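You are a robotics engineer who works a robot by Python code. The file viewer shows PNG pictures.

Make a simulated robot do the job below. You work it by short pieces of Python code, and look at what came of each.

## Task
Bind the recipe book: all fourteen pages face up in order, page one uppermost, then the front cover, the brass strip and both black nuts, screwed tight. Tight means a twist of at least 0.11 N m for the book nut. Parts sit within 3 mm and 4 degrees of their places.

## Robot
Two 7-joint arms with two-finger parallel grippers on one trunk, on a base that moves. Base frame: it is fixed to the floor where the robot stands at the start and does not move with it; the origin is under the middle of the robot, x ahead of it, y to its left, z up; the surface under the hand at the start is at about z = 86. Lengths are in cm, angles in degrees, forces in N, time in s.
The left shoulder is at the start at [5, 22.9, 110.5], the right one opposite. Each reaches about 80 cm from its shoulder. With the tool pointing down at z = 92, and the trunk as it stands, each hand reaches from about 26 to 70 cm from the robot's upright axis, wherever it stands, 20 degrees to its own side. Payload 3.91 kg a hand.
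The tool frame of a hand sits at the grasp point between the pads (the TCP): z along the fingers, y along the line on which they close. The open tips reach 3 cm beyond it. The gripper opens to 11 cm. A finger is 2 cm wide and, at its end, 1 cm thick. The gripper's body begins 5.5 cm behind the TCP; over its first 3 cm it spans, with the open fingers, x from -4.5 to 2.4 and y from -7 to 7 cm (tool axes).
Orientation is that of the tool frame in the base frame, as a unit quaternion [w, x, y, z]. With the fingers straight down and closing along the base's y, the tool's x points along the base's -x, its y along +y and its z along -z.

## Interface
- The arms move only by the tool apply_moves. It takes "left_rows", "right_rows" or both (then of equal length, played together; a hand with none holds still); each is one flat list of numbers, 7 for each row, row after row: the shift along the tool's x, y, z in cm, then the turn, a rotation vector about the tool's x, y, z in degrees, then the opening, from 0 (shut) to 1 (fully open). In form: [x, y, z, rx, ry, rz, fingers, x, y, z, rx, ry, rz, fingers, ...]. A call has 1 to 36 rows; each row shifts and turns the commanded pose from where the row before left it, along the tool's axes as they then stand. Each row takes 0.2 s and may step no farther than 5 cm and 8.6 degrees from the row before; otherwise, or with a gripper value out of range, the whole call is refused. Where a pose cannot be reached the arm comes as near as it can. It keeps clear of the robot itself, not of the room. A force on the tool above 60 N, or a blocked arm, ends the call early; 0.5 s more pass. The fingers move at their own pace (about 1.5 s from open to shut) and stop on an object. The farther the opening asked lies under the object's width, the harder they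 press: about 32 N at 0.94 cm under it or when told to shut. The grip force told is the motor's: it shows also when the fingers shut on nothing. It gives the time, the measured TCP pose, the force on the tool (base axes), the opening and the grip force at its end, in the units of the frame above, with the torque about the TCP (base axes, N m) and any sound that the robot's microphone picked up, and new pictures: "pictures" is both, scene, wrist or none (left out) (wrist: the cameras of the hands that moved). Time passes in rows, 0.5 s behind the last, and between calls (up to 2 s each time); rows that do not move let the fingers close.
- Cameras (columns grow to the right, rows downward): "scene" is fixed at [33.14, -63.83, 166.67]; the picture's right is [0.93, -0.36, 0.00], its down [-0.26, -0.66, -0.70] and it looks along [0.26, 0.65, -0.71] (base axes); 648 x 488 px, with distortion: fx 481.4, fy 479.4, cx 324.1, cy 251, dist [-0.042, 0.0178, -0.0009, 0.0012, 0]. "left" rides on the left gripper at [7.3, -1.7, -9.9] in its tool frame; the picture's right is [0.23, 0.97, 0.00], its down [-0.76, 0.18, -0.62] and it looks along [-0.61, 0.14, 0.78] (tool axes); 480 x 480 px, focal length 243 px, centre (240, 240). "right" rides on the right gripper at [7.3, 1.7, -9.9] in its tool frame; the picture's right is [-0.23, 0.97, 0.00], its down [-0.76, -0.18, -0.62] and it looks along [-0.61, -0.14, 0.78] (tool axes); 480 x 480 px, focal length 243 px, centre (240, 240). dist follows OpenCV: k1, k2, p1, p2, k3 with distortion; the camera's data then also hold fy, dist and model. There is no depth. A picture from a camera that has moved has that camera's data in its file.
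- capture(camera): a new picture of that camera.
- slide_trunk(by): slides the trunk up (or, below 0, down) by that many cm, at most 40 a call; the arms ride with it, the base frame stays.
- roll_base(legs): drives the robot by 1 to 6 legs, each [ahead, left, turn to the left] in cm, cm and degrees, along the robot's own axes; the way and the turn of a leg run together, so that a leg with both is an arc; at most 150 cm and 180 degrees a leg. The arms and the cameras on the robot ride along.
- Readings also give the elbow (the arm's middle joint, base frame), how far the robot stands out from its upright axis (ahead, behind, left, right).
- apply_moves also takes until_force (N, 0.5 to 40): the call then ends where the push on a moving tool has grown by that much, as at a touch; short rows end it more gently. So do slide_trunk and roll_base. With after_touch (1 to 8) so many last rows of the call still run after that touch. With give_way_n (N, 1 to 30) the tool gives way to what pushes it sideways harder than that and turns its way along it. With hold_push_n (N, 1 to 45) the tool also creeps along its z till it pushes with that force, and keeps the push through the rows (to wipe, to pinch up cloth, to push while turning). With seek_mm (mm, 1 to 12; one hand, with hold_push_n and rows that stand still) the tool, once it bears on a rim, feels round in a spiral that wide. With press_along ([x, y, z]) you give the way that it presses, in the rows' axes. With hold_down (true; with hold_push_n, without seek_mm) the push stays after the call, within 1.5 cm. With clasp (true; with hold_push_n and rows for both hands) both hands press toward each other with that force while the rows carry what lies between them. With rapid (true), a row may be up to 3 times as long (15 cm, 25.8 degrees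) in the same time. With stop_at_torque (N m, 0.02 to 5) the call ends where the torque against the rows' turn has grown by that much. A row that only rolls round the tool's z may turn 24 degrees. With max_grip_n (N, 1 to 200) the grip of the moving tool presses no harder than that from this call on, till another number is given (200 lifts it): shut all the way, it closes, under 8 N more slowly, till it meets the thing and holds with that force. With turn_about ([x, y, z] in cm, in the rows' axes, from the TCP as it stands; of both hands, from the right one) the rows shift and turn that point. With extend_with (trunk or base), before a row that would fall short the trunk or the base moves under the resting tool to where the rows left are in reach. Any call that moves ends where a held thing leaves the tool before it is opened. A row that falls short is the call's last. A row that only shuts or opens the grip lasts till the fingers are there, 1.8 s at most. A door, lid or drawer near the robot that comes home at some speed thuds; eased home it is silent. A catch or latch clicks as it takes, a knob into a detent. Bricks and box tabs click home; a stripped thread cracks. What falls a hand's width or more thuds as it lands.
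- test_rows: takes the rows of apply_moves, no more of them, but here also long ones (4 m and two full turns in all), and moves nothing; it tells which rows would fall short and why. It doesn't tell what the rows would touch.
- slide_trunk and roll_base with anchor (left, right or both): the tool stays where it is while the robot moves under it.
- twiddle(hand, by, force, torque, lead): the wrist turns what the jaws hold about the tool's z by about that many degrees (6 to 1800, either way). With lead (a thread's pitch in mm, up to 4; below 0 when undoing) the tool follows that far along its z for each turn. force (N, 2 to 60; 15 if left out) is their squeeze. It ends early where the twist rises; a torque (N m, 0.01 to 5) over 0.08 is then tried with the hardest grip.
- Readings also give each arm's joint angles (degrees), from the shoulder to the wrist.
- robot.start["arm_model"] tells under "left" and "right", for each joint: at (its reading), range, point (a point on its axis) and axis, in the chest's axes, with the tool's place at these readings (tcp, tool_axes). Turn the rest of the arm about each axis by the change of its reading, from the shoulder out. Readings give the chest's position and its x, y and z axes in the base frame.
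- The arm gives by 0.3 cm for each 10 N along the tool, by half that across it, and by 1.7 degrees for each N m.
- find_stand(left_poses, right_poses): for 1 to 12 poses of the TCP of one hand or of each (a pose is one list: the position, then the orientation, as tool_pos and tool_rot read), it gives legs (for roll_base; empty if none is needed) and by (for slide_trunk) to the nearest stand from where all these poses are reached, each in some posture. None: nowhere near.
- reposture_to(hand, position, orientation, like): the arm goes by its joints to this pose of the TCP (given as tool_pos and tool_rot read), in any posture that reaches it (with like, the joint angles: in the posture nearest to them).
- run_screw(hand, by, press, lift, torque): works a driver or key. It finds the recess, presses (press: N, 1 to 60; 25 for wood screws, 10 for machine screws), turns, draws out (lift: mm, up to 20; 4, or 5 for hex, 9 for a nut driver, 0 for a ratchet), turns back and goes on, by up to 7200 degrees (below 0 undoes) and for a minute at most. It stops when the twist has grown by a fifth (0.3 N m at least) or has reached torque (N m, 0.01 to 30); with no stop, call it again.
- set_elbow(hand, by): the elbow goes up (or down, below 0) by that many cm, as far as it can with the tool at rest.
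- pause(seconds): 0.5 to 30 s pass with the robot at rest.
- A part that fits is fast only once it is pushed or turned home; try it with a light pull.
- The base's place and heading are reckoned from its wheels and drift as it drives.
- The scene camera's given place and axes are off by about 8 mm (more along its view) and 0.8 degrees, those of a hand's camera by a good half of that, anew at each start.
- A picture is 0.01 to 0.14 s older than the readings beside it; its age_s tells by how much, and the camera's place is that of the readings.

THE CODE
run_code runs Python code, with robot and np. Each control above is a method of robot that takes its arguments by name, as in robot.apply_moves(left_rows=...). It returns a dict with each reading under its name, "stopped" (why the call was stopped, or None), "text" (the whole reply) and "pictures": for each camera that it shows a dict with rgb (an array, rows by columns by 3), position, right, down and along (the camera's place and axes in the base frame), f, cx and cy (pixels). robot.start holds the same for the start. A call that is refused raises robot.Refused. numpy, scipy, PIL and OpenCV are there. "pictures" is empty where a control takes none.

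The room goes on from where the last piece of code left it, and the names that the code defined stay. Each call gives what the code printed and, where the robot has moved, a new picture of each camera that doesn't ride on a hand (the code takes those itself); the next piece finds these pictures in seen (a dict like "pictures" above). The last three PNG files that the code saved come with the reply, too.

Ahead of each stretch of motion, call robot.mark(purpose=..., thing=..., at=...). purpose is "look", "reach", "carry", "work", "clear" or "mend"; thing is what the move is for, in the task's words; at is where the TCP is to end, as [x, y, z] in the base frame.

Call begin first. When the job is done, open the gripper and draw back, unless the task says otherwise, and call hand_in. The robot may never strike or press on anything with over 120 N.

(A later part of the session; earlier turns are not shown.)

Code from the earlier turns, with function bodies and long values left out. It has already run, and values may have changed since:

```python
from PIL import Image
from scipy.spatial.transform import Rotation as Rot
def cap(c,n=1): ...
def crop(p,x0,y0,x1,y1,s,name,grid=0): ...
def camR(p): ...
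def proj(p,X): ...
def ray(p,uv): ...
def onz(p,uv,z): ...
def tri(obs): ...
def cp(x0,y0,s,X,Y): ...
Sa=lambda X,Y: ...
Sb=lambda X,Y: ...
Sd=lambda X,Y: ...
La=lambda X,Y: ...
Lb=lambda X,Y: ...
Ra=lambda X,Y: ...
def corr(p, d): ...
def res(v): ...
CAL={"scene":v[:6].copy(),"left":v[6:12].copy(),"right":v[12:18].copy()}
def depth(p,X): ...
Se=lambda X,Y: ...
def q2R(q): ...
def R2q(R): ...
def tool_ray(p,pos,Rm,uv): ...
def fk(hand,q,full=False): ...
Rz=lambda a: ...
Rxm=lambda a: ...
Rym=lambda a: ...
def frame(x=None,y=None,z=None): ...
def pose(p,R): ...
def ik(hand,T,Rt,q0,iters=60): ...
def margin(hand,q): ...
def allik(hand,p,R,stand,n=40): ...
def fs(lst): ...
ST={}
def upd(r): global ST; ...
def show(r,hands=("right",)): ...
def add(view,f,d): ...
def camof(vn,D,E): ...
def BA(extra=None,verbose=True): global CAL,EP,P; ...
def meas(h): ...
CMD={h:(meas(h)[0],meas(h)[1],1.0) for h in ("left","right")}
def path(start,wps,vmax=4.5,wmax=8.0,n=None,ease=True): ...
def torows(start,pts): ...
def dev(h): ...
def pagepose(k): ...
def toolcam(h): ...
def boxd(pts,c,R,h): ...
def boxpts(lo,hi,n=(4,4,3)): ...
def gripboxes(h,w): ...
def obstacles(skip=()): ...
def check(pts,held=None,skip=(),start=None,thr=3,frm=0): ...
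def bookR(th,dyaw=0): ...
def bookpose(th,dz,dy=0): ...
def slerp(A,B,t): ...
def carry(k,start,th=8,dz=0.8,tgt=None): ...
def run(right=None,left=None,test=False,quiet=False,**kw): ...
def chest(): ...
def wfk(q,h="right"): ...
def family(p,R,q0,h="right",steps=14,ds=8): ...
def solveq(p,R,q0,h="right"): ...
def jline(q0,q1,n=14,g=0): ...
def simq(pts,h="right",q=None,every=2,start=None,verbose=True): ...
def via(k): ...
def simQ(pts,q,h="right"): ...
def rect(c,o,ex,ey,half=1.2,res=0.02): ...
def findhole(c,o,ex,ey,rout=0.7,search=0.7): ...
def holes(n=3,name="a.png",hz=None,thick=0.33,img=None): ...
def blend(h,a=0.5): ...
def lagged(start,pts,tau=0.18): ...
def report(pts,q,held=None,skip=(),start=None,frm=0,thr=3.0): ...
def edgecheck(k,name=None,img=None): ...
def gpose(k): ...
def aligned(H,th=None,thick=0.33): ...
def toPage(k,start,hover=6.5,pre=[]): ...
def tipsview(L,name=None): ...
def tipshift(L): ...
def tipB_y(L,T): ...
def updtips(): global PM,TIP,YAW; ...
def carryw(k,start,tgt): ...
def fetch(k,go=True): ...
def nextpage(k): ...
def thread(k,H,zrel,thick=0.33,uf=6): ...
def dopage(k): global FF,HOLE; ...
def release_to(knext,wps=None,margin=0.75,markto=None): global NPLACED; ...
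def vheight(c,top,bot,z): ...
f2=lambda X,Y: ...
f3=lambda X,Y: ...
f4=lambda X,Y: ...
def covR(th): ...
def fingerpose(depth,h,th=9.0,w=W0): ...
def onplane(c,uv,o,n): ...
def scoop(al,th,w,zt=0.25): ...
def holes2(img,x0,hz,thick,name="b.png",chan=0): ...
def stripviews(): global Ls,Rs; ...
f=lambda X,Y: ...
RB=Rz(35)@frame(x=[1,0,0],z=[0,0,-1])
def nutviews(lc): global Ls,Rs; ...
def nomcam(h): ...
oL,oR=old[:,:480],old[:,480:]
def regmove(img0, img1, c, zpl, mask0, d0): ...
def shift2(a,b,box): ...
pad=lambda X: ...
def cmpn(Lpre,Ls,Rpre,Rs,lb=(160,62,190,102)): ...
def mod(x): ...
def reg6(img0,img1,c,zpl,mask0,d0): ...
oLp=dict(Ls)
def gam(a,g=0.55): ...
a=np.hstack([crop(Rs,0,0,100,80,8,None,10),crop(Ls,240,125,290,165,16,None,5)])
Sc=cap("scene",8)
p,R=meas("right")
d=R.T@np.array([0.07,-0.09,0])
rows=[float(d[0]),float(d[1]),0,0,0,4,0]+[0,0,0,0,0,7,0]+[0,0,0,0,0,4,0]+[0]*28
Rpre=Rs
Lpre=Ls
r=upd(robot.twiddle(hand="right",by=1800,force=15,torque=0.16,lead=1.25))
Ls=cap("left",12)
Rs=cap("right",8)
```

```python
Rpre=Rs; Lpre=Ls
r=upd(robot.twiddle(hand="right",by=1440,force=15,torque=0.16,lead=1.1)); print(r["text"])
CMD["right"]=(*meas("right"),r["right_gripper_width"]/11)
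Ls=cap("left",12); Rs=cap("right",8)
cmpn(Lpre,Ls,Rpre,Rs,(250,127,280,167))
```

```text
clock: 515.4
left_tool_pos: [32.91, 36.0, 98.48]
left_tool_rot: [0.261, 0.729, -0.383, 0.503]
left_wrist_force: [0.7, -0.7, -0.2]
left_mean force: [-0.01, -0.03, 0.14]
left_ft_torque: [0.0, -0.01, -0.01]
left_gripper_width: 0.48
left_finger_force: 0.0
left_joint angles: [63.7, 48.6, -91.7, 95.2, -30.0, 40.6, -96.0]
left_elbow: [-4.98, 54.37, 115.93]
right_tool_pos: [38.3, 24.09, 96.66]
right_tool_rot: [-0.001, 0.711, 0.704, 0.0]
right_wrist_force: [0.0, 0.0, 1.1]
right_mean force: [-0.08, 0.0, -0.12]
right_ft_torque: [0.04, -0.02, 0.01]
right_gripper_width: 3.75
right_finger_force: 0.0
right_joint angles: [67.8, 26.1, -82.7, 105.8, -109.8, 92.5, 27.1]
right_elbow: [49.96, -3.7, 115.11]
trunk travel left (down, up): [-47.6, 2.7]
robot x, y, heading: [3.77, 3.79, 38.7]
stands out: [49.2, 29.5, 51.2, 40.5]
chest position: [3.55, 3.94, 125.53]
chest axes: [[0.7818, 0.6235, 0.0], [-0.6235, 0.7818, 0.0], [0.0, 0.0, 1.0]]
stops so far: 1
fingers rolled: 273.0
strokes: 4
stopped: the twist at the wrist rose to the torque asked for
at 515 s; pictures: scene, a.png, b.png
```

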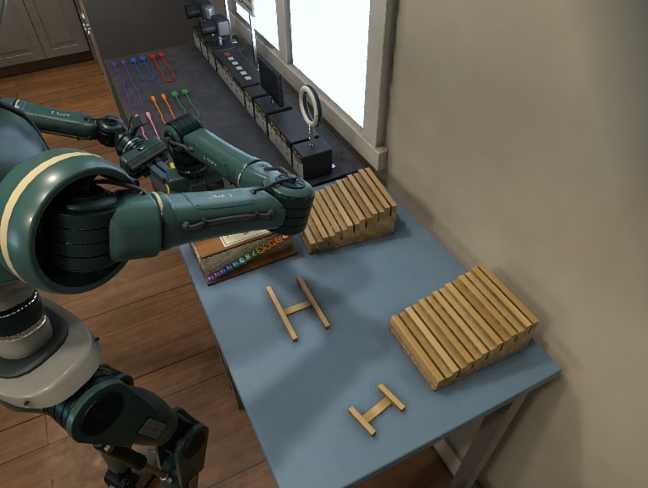

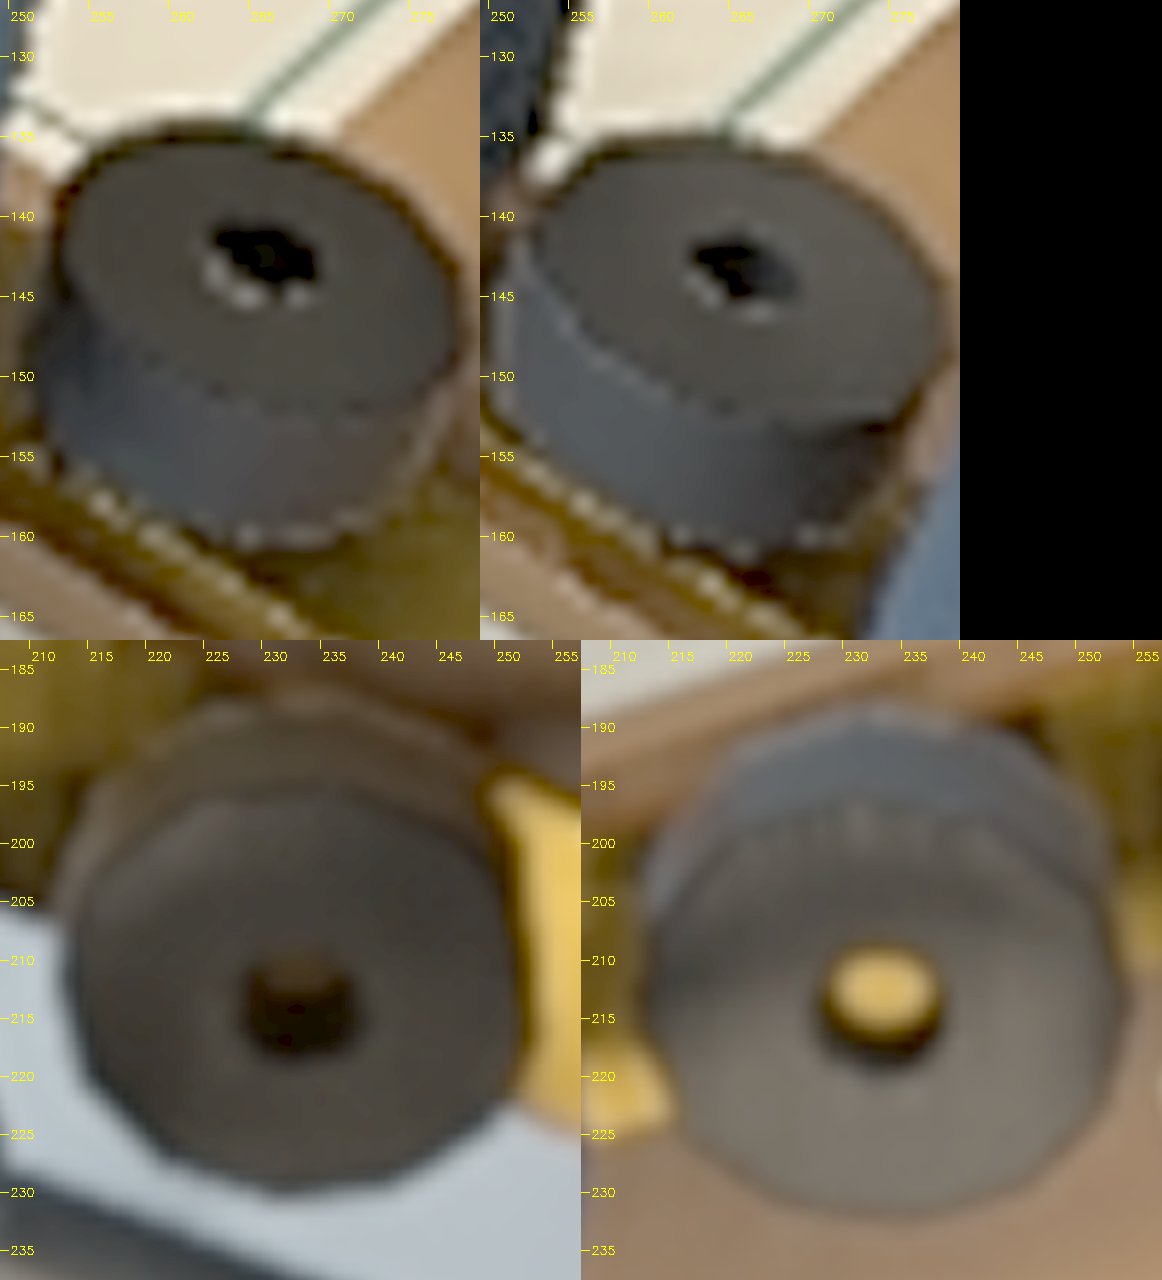

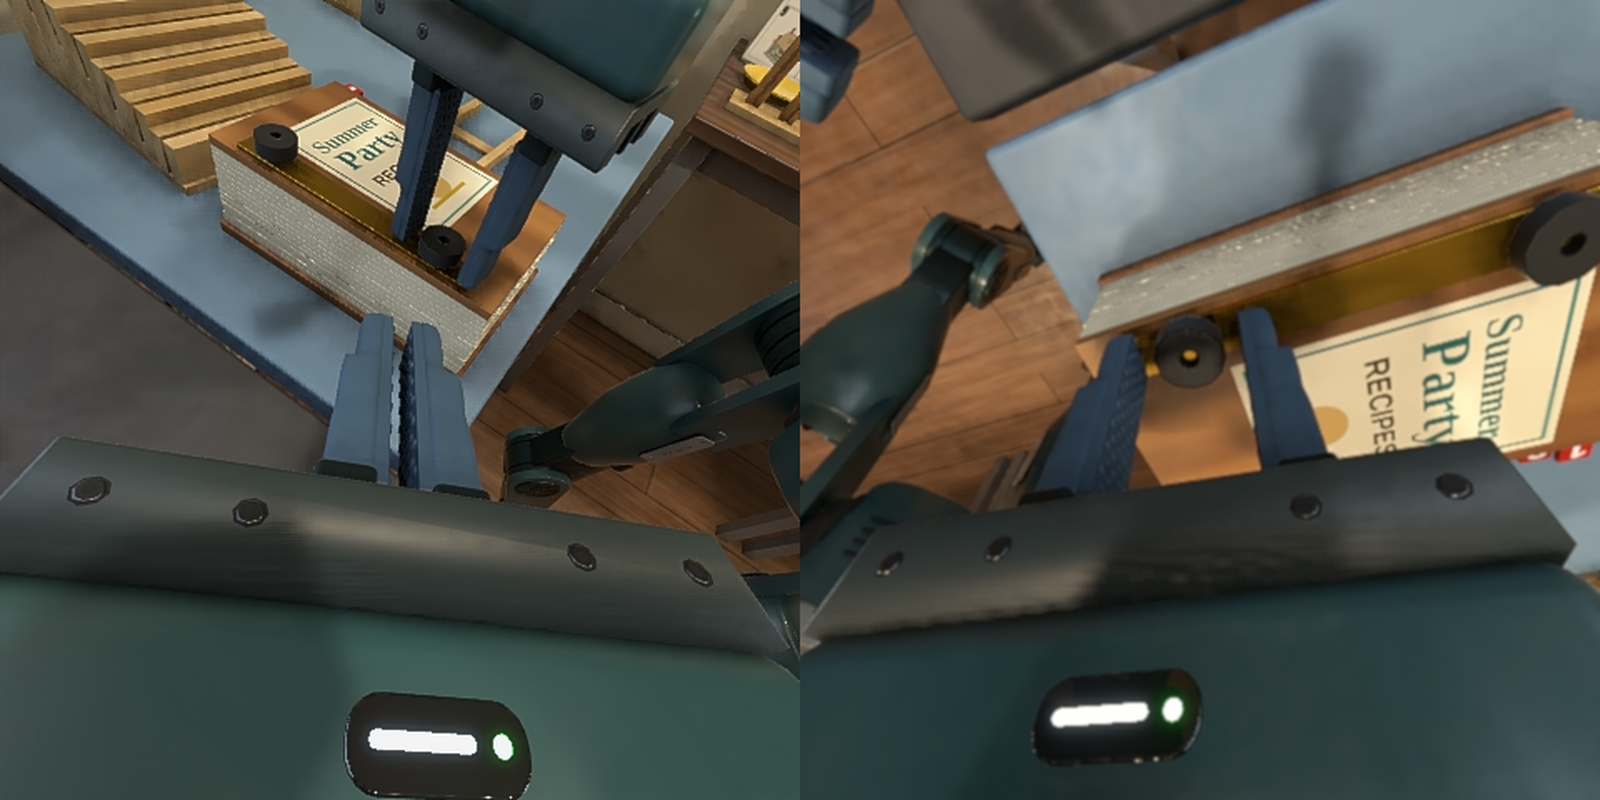

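```python
Ls=cap("left",16); L1=Ls["rgb"].astype(float)
for nm,bx in (("strip mid",(185,100,230,135)),("label",(185,62,232,100)),("cover far corner",(120,72,142,98)),("cover near free corner",(320,118,345,150)),("cover near spine corner",(275,180,310,205)),("board far corner",(126,122,150,145)),("board near",(262,205,300,228)),("rack",(40,10,120,90)),("table edge",(100,170,180,225))):
    try: print(nm,shift2(oL,L1,bx))
    except Exception as e: print(nm,"fail")
Image.fromarray(gam(crop(Ls,110,40,350,240,6,None,20),0.7)).save("a.png")
Rs=cap("right",12); Image.fromarray(gam(crop(Rs,150,50,480,290,4.5,None,20),0.7)).save("b.png")
print(ST["left_joint angles"],ST["right_joint angles"]); print(meas("left")); print(robot.start["left_tool_pos"],robot.start["right_tool_pos"])
```

```text
strip mid (array([0.08, 0.21], dtype=float32), 0.9825580426521343)
label (array([0.12, 0.41], dtype=float32), 0.8481471483721117)
cover far corner (array([-0.18,  0.74], dtype=float32), 0.7219708830309106)
cover near free corner (array([-0.3 ,  0.71], dtype=float32), 0.8232416635753242)
cover near spine corner (array([0.5 , 0.45], dtype=float32), 0.8785986297859775)
board far corner (array([0.68, 0.22], dtype=float32), 0.8927895360160747)
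board near (array([0.41, 0.43], dtype=float32), 0.8765332773281049)
rack (array([-0.03, -0.06], dtype=float32), 0.7878560747031661)
table edge (array([-27.31, -19.69], dtype=float32), 0.9902166714731966)
[63.7, 48.6, -91.7, 95.2, -30.0, 40.6, -96.0] [67.8, 26.1, -82.7, 105.8, -109.8, 92.5, 27.1]
(array([32.91, 36.  , 98.48]), array([[ 0.2 , -0.82,  0.53],
       [-0.3 , -0.57, -0.77],
       [ 0.93, -0.  , -0.36]]))
[46.69, 19.02, 115.39] [31.46, -15.91, 112.67]
at 515 s; pictures: a.png, b.png
```

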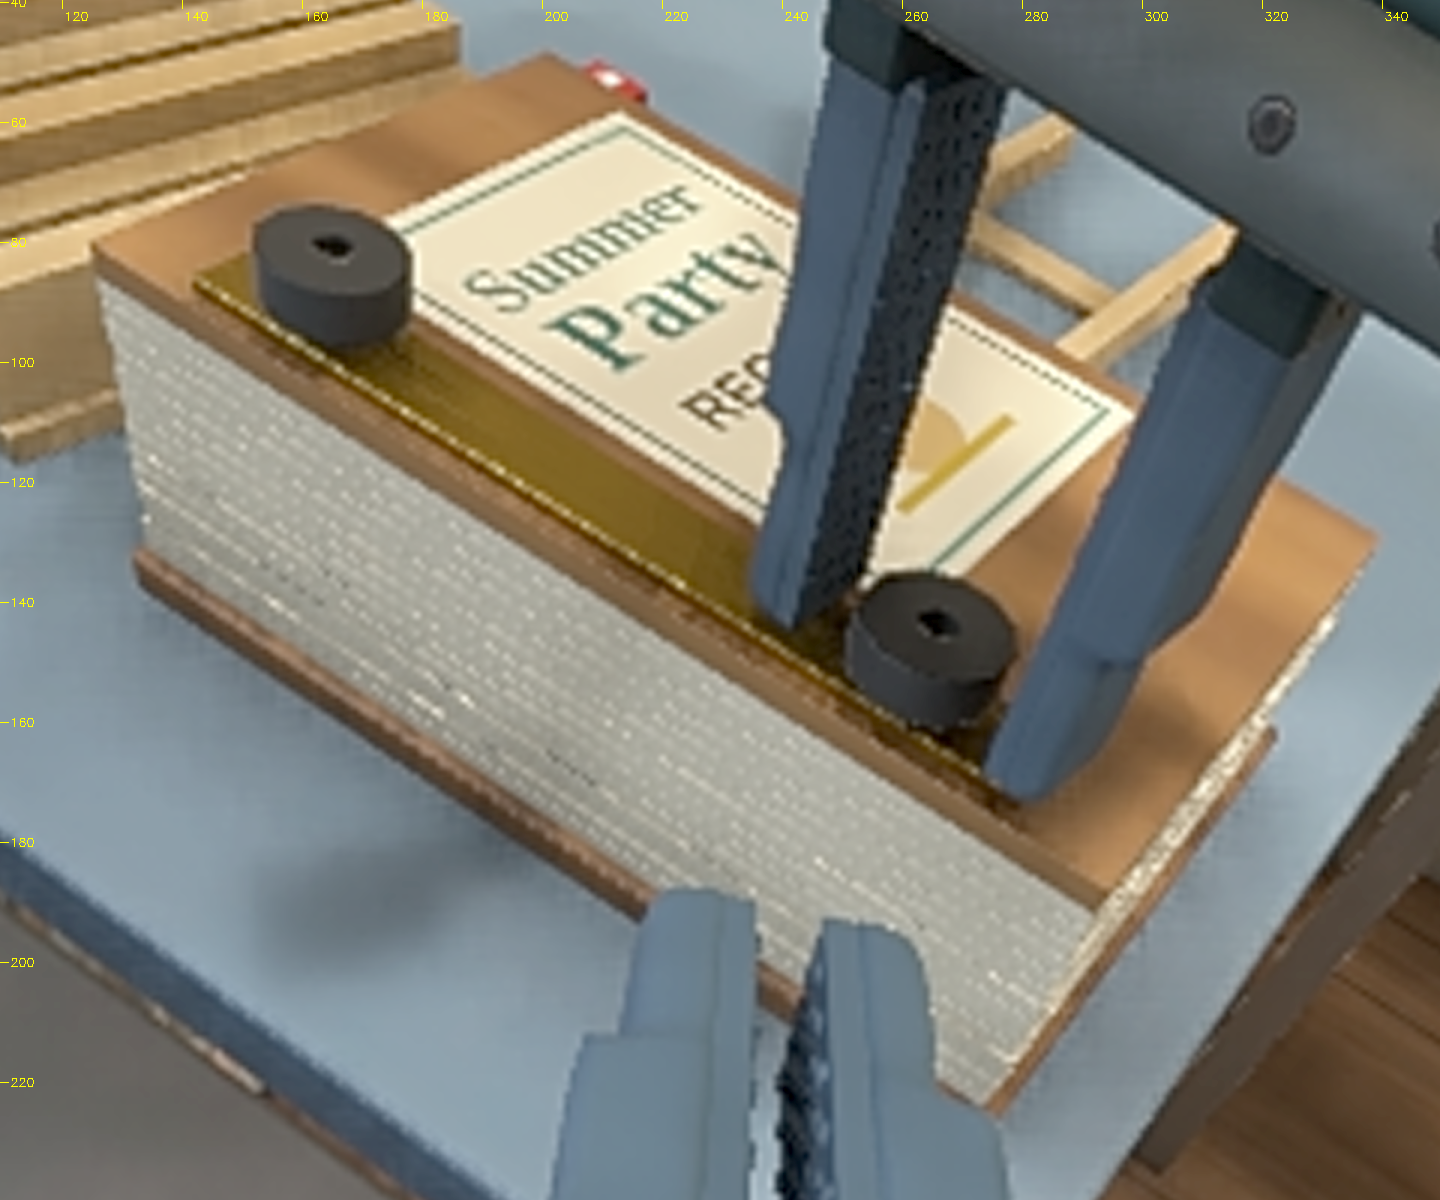

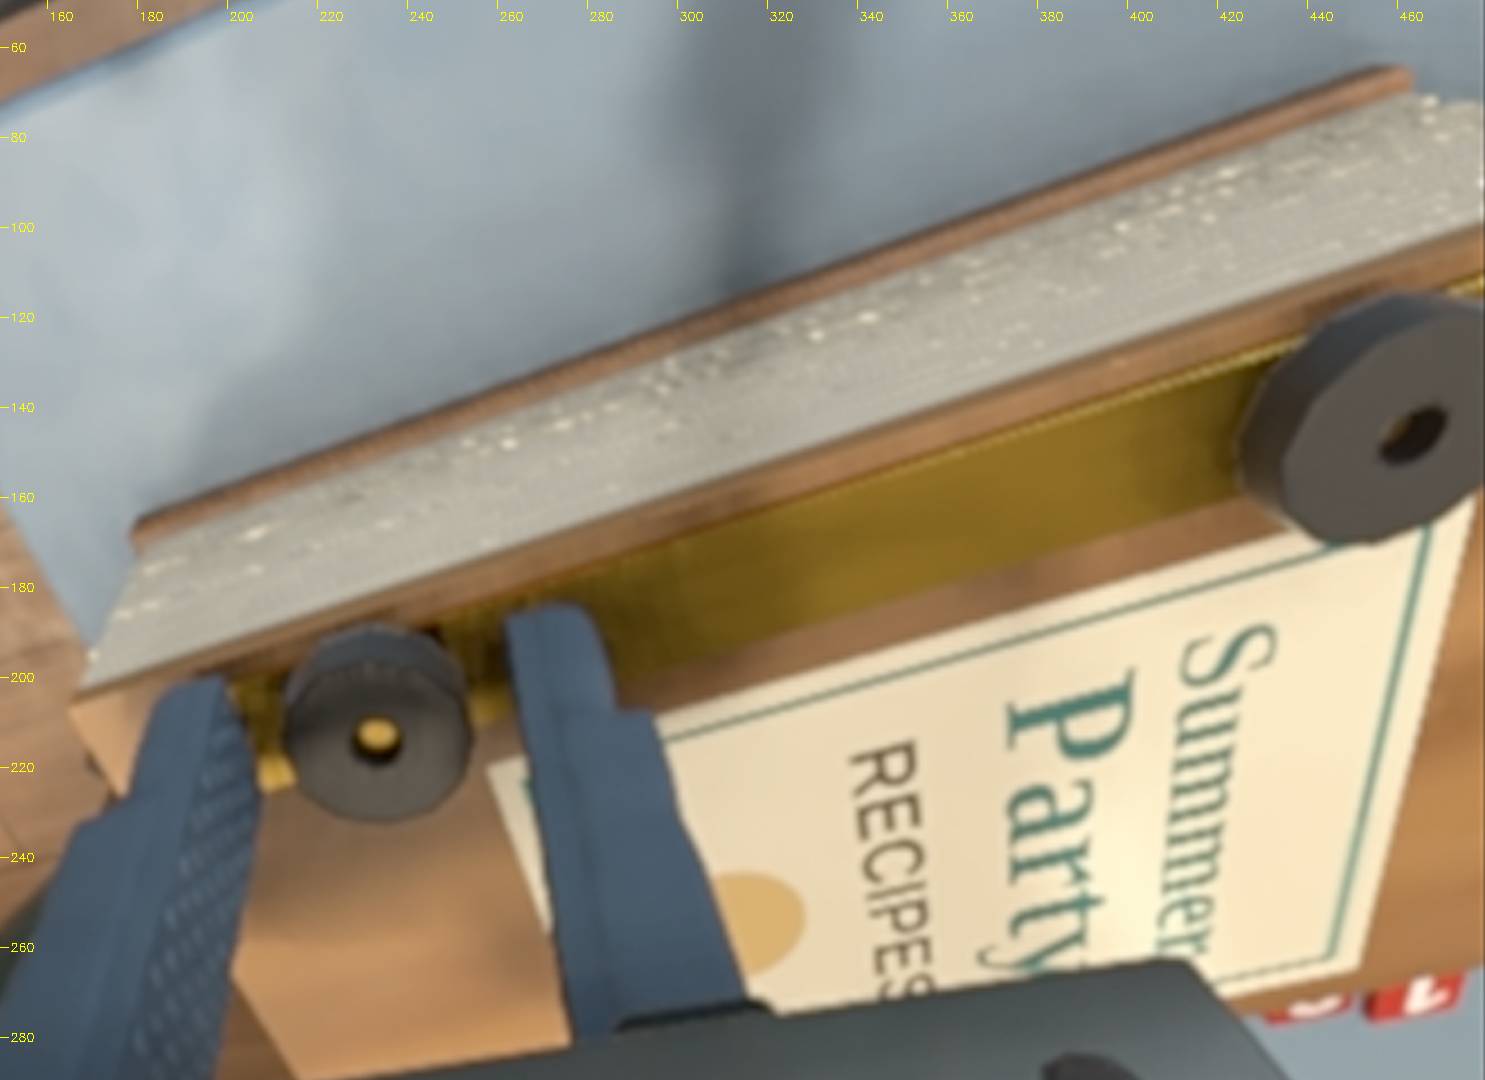

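```python
p,R=meas("right"); CMD["right"]=(p,R,3.75/11)
pl,Rl=meas("left"); CMD["left"]=(pl,Rl,0.48/11)
Rend=Rz(60-35)@RB
wr=[((p[0],p[1],100.2),R,4.4/11,1.0,0.45),((40,19,103.5),slerp(R,Rend,0.2),6/11,1.5),((47,-2,106),Rend,9/11,0)]
pr=path(CMD["right"],wr)
Rl2=Rl@Rot.from_rotvec([0,np.radians(15),0]).as_matrix(); print(Rl2[:,2])
plft=path(CMD["left"],[((27.5,43,94.5),Rl2,0.8,0)],n=len(pr))
try: report(pr,ST["right_joint angles"])
except Exception as e: print(e)
t=run(right=pr,left=plft,test=True)
for a,b in zip(pr,plft): print(a[0],round(a[2]*11,1),b[0],round(b[2]*11,1))
if "fall short" not in t["text"]:
    robot.mark(purpose="clear",thing="bound recipe book",at=[47,-2,106])
    r=run(right=pr,left=plft)
    Ls=cap("left",16); Lc=corr(Ls,CAL["left"]); uv=proj(Lc,np.array([[38.35,24.3,94],[50.3,25.47,94]])); print(uv)
    a=np.hstack([crop(Ls,int(u)-22,int(v)-20,int(u)+22,int(v)+20,18,None,5) for u,v in uv]); Image.fromarray(gam(a,0.6)).save("a.png")
    Image.fromarray(Ls["rgb"].astype(np.uint8)).resize((1100,1100),Image.LANCZOS).save("b.png")
    Sc=cap("scene",12); Image.fromarray(gam(crop(Sc,175,185,315,295,9,None,10),0.8)).save("c.png")
```

```text
[ 0.57 -0.82 -0.1 ]
10 {}
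    [  67.   26.  -83.  106. -110.   91.   27.] [ 72.  85. -68. 136. -92.  99.  36.] [ 2. 10.  3.  6.  3.  2.  3.] J6min 91.0 0.01
10 rows: every row is in reach
[38.3  24.09 97.28] 3.9 [32.79 36.16 98.39] 0.7
[38.31 24.07 99.03] 4.2 [32.42 36.63 98.12] 1.2
[ 38.81  22.57 101.11] 4.9 [31.81 37.42 97.67] 2.2
[ 39.96  19.12 103.09] 5.9 [31.02 38.45 97.09] 3.4
[ 41.27  15.18 103.96] 6.5 [30.2  39.5  96.49] 4.6
[ 42.63  11.11 104.44] 7.1 [29.39 40.55 95.89] 5.9
[ 43.99   7.03 104.92] 7.7 [28.6  41.58 95.31] 7.1
[ 45.35   2.96 105.41] 8.3 [27.99 42.37 94.86] 8.1
[ 46.57  -0.7  105.84] 8.8 [27.62 42.84 94.59] 8.6
[ 47.  -2. 106.] 9.0 [27.5 43.  94.5] 8.8
t=518.1 stop=None | right p=[46.92, -1.95, 106.13] w=9.05 gf=0.0 F=[0.3, -0.9, 0.5] T=[-0.01, 0.0, 0.04] q=[66.0, 84.3, -66.5, 135.7, -92.0, 91.6, 29.6] el=[44.52, -31.71, 124.27] | left p=[27.51, 42.87, 94.46] w=8.81 gf=0.1 F=[-0.2, 0.1, 0.5] T=[0.0, -0.04, -0.01] q=[46.7, 50.7, -79.3, 77.2, -15.3, 64.2, -118.9] el=[-8.61, 52.32, 111.27]
   dev [('right', (array([-0.08,  0.05,  0.13]), array([-0.2 , -0.11, -0.25]))), ('left', (array([ 0.01, -0.13, -0.04]), array([0.15, 0.07, 0.25])))] chest z 125.53
    ['stops so far: 1']
[[256.72 114.65]
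 [176.54  79.09]]
at 518 s; pictures: scene, a.png, b.png, c.png
```

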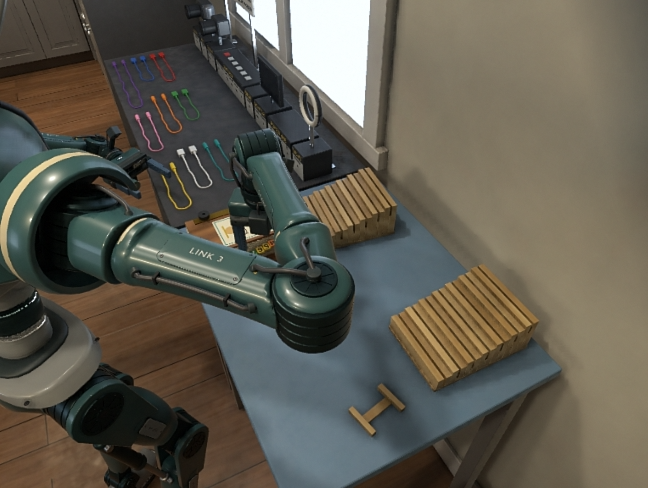

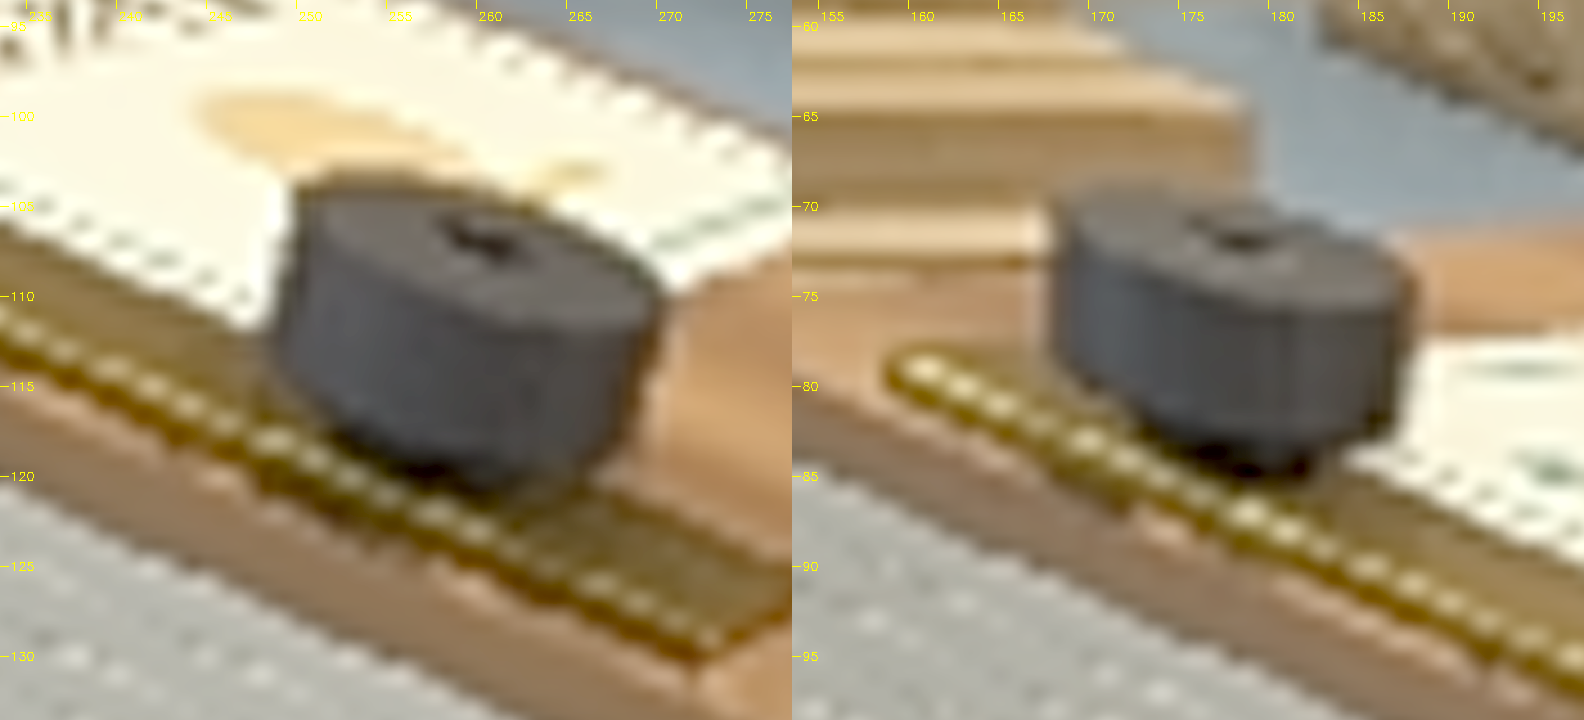

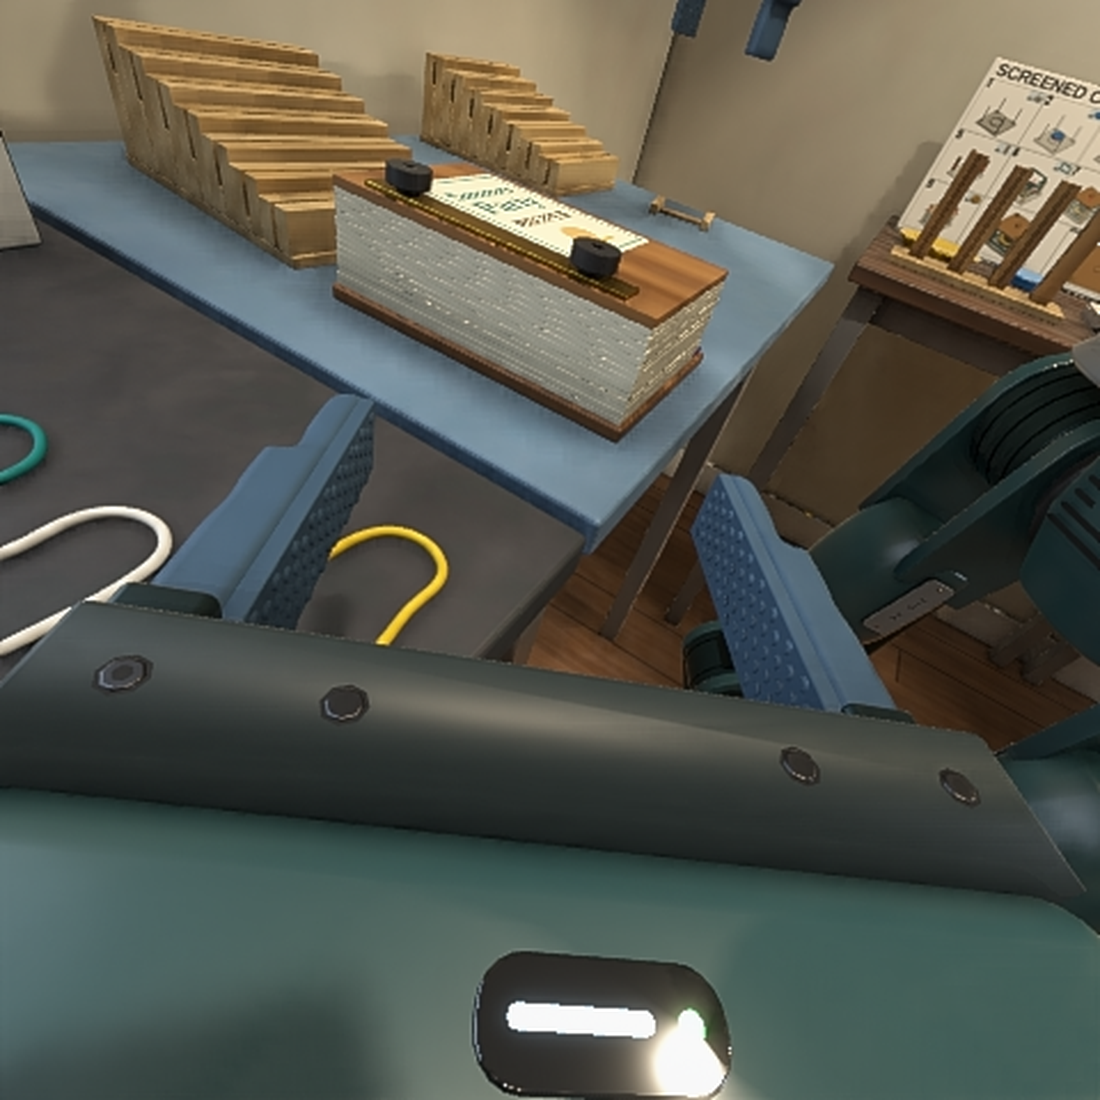

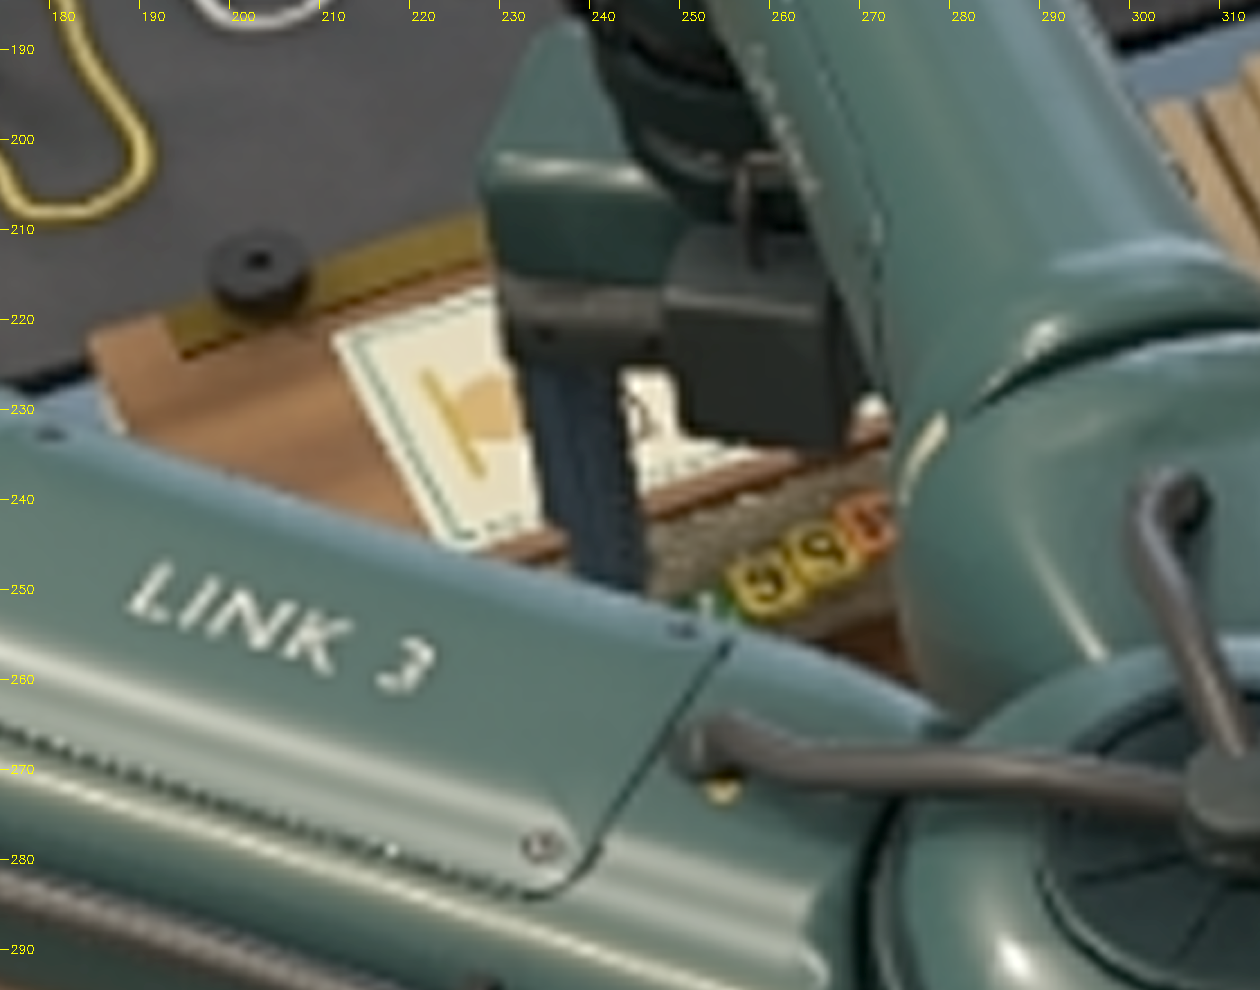

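Request:
hand_in()

```text
Handed in.
```

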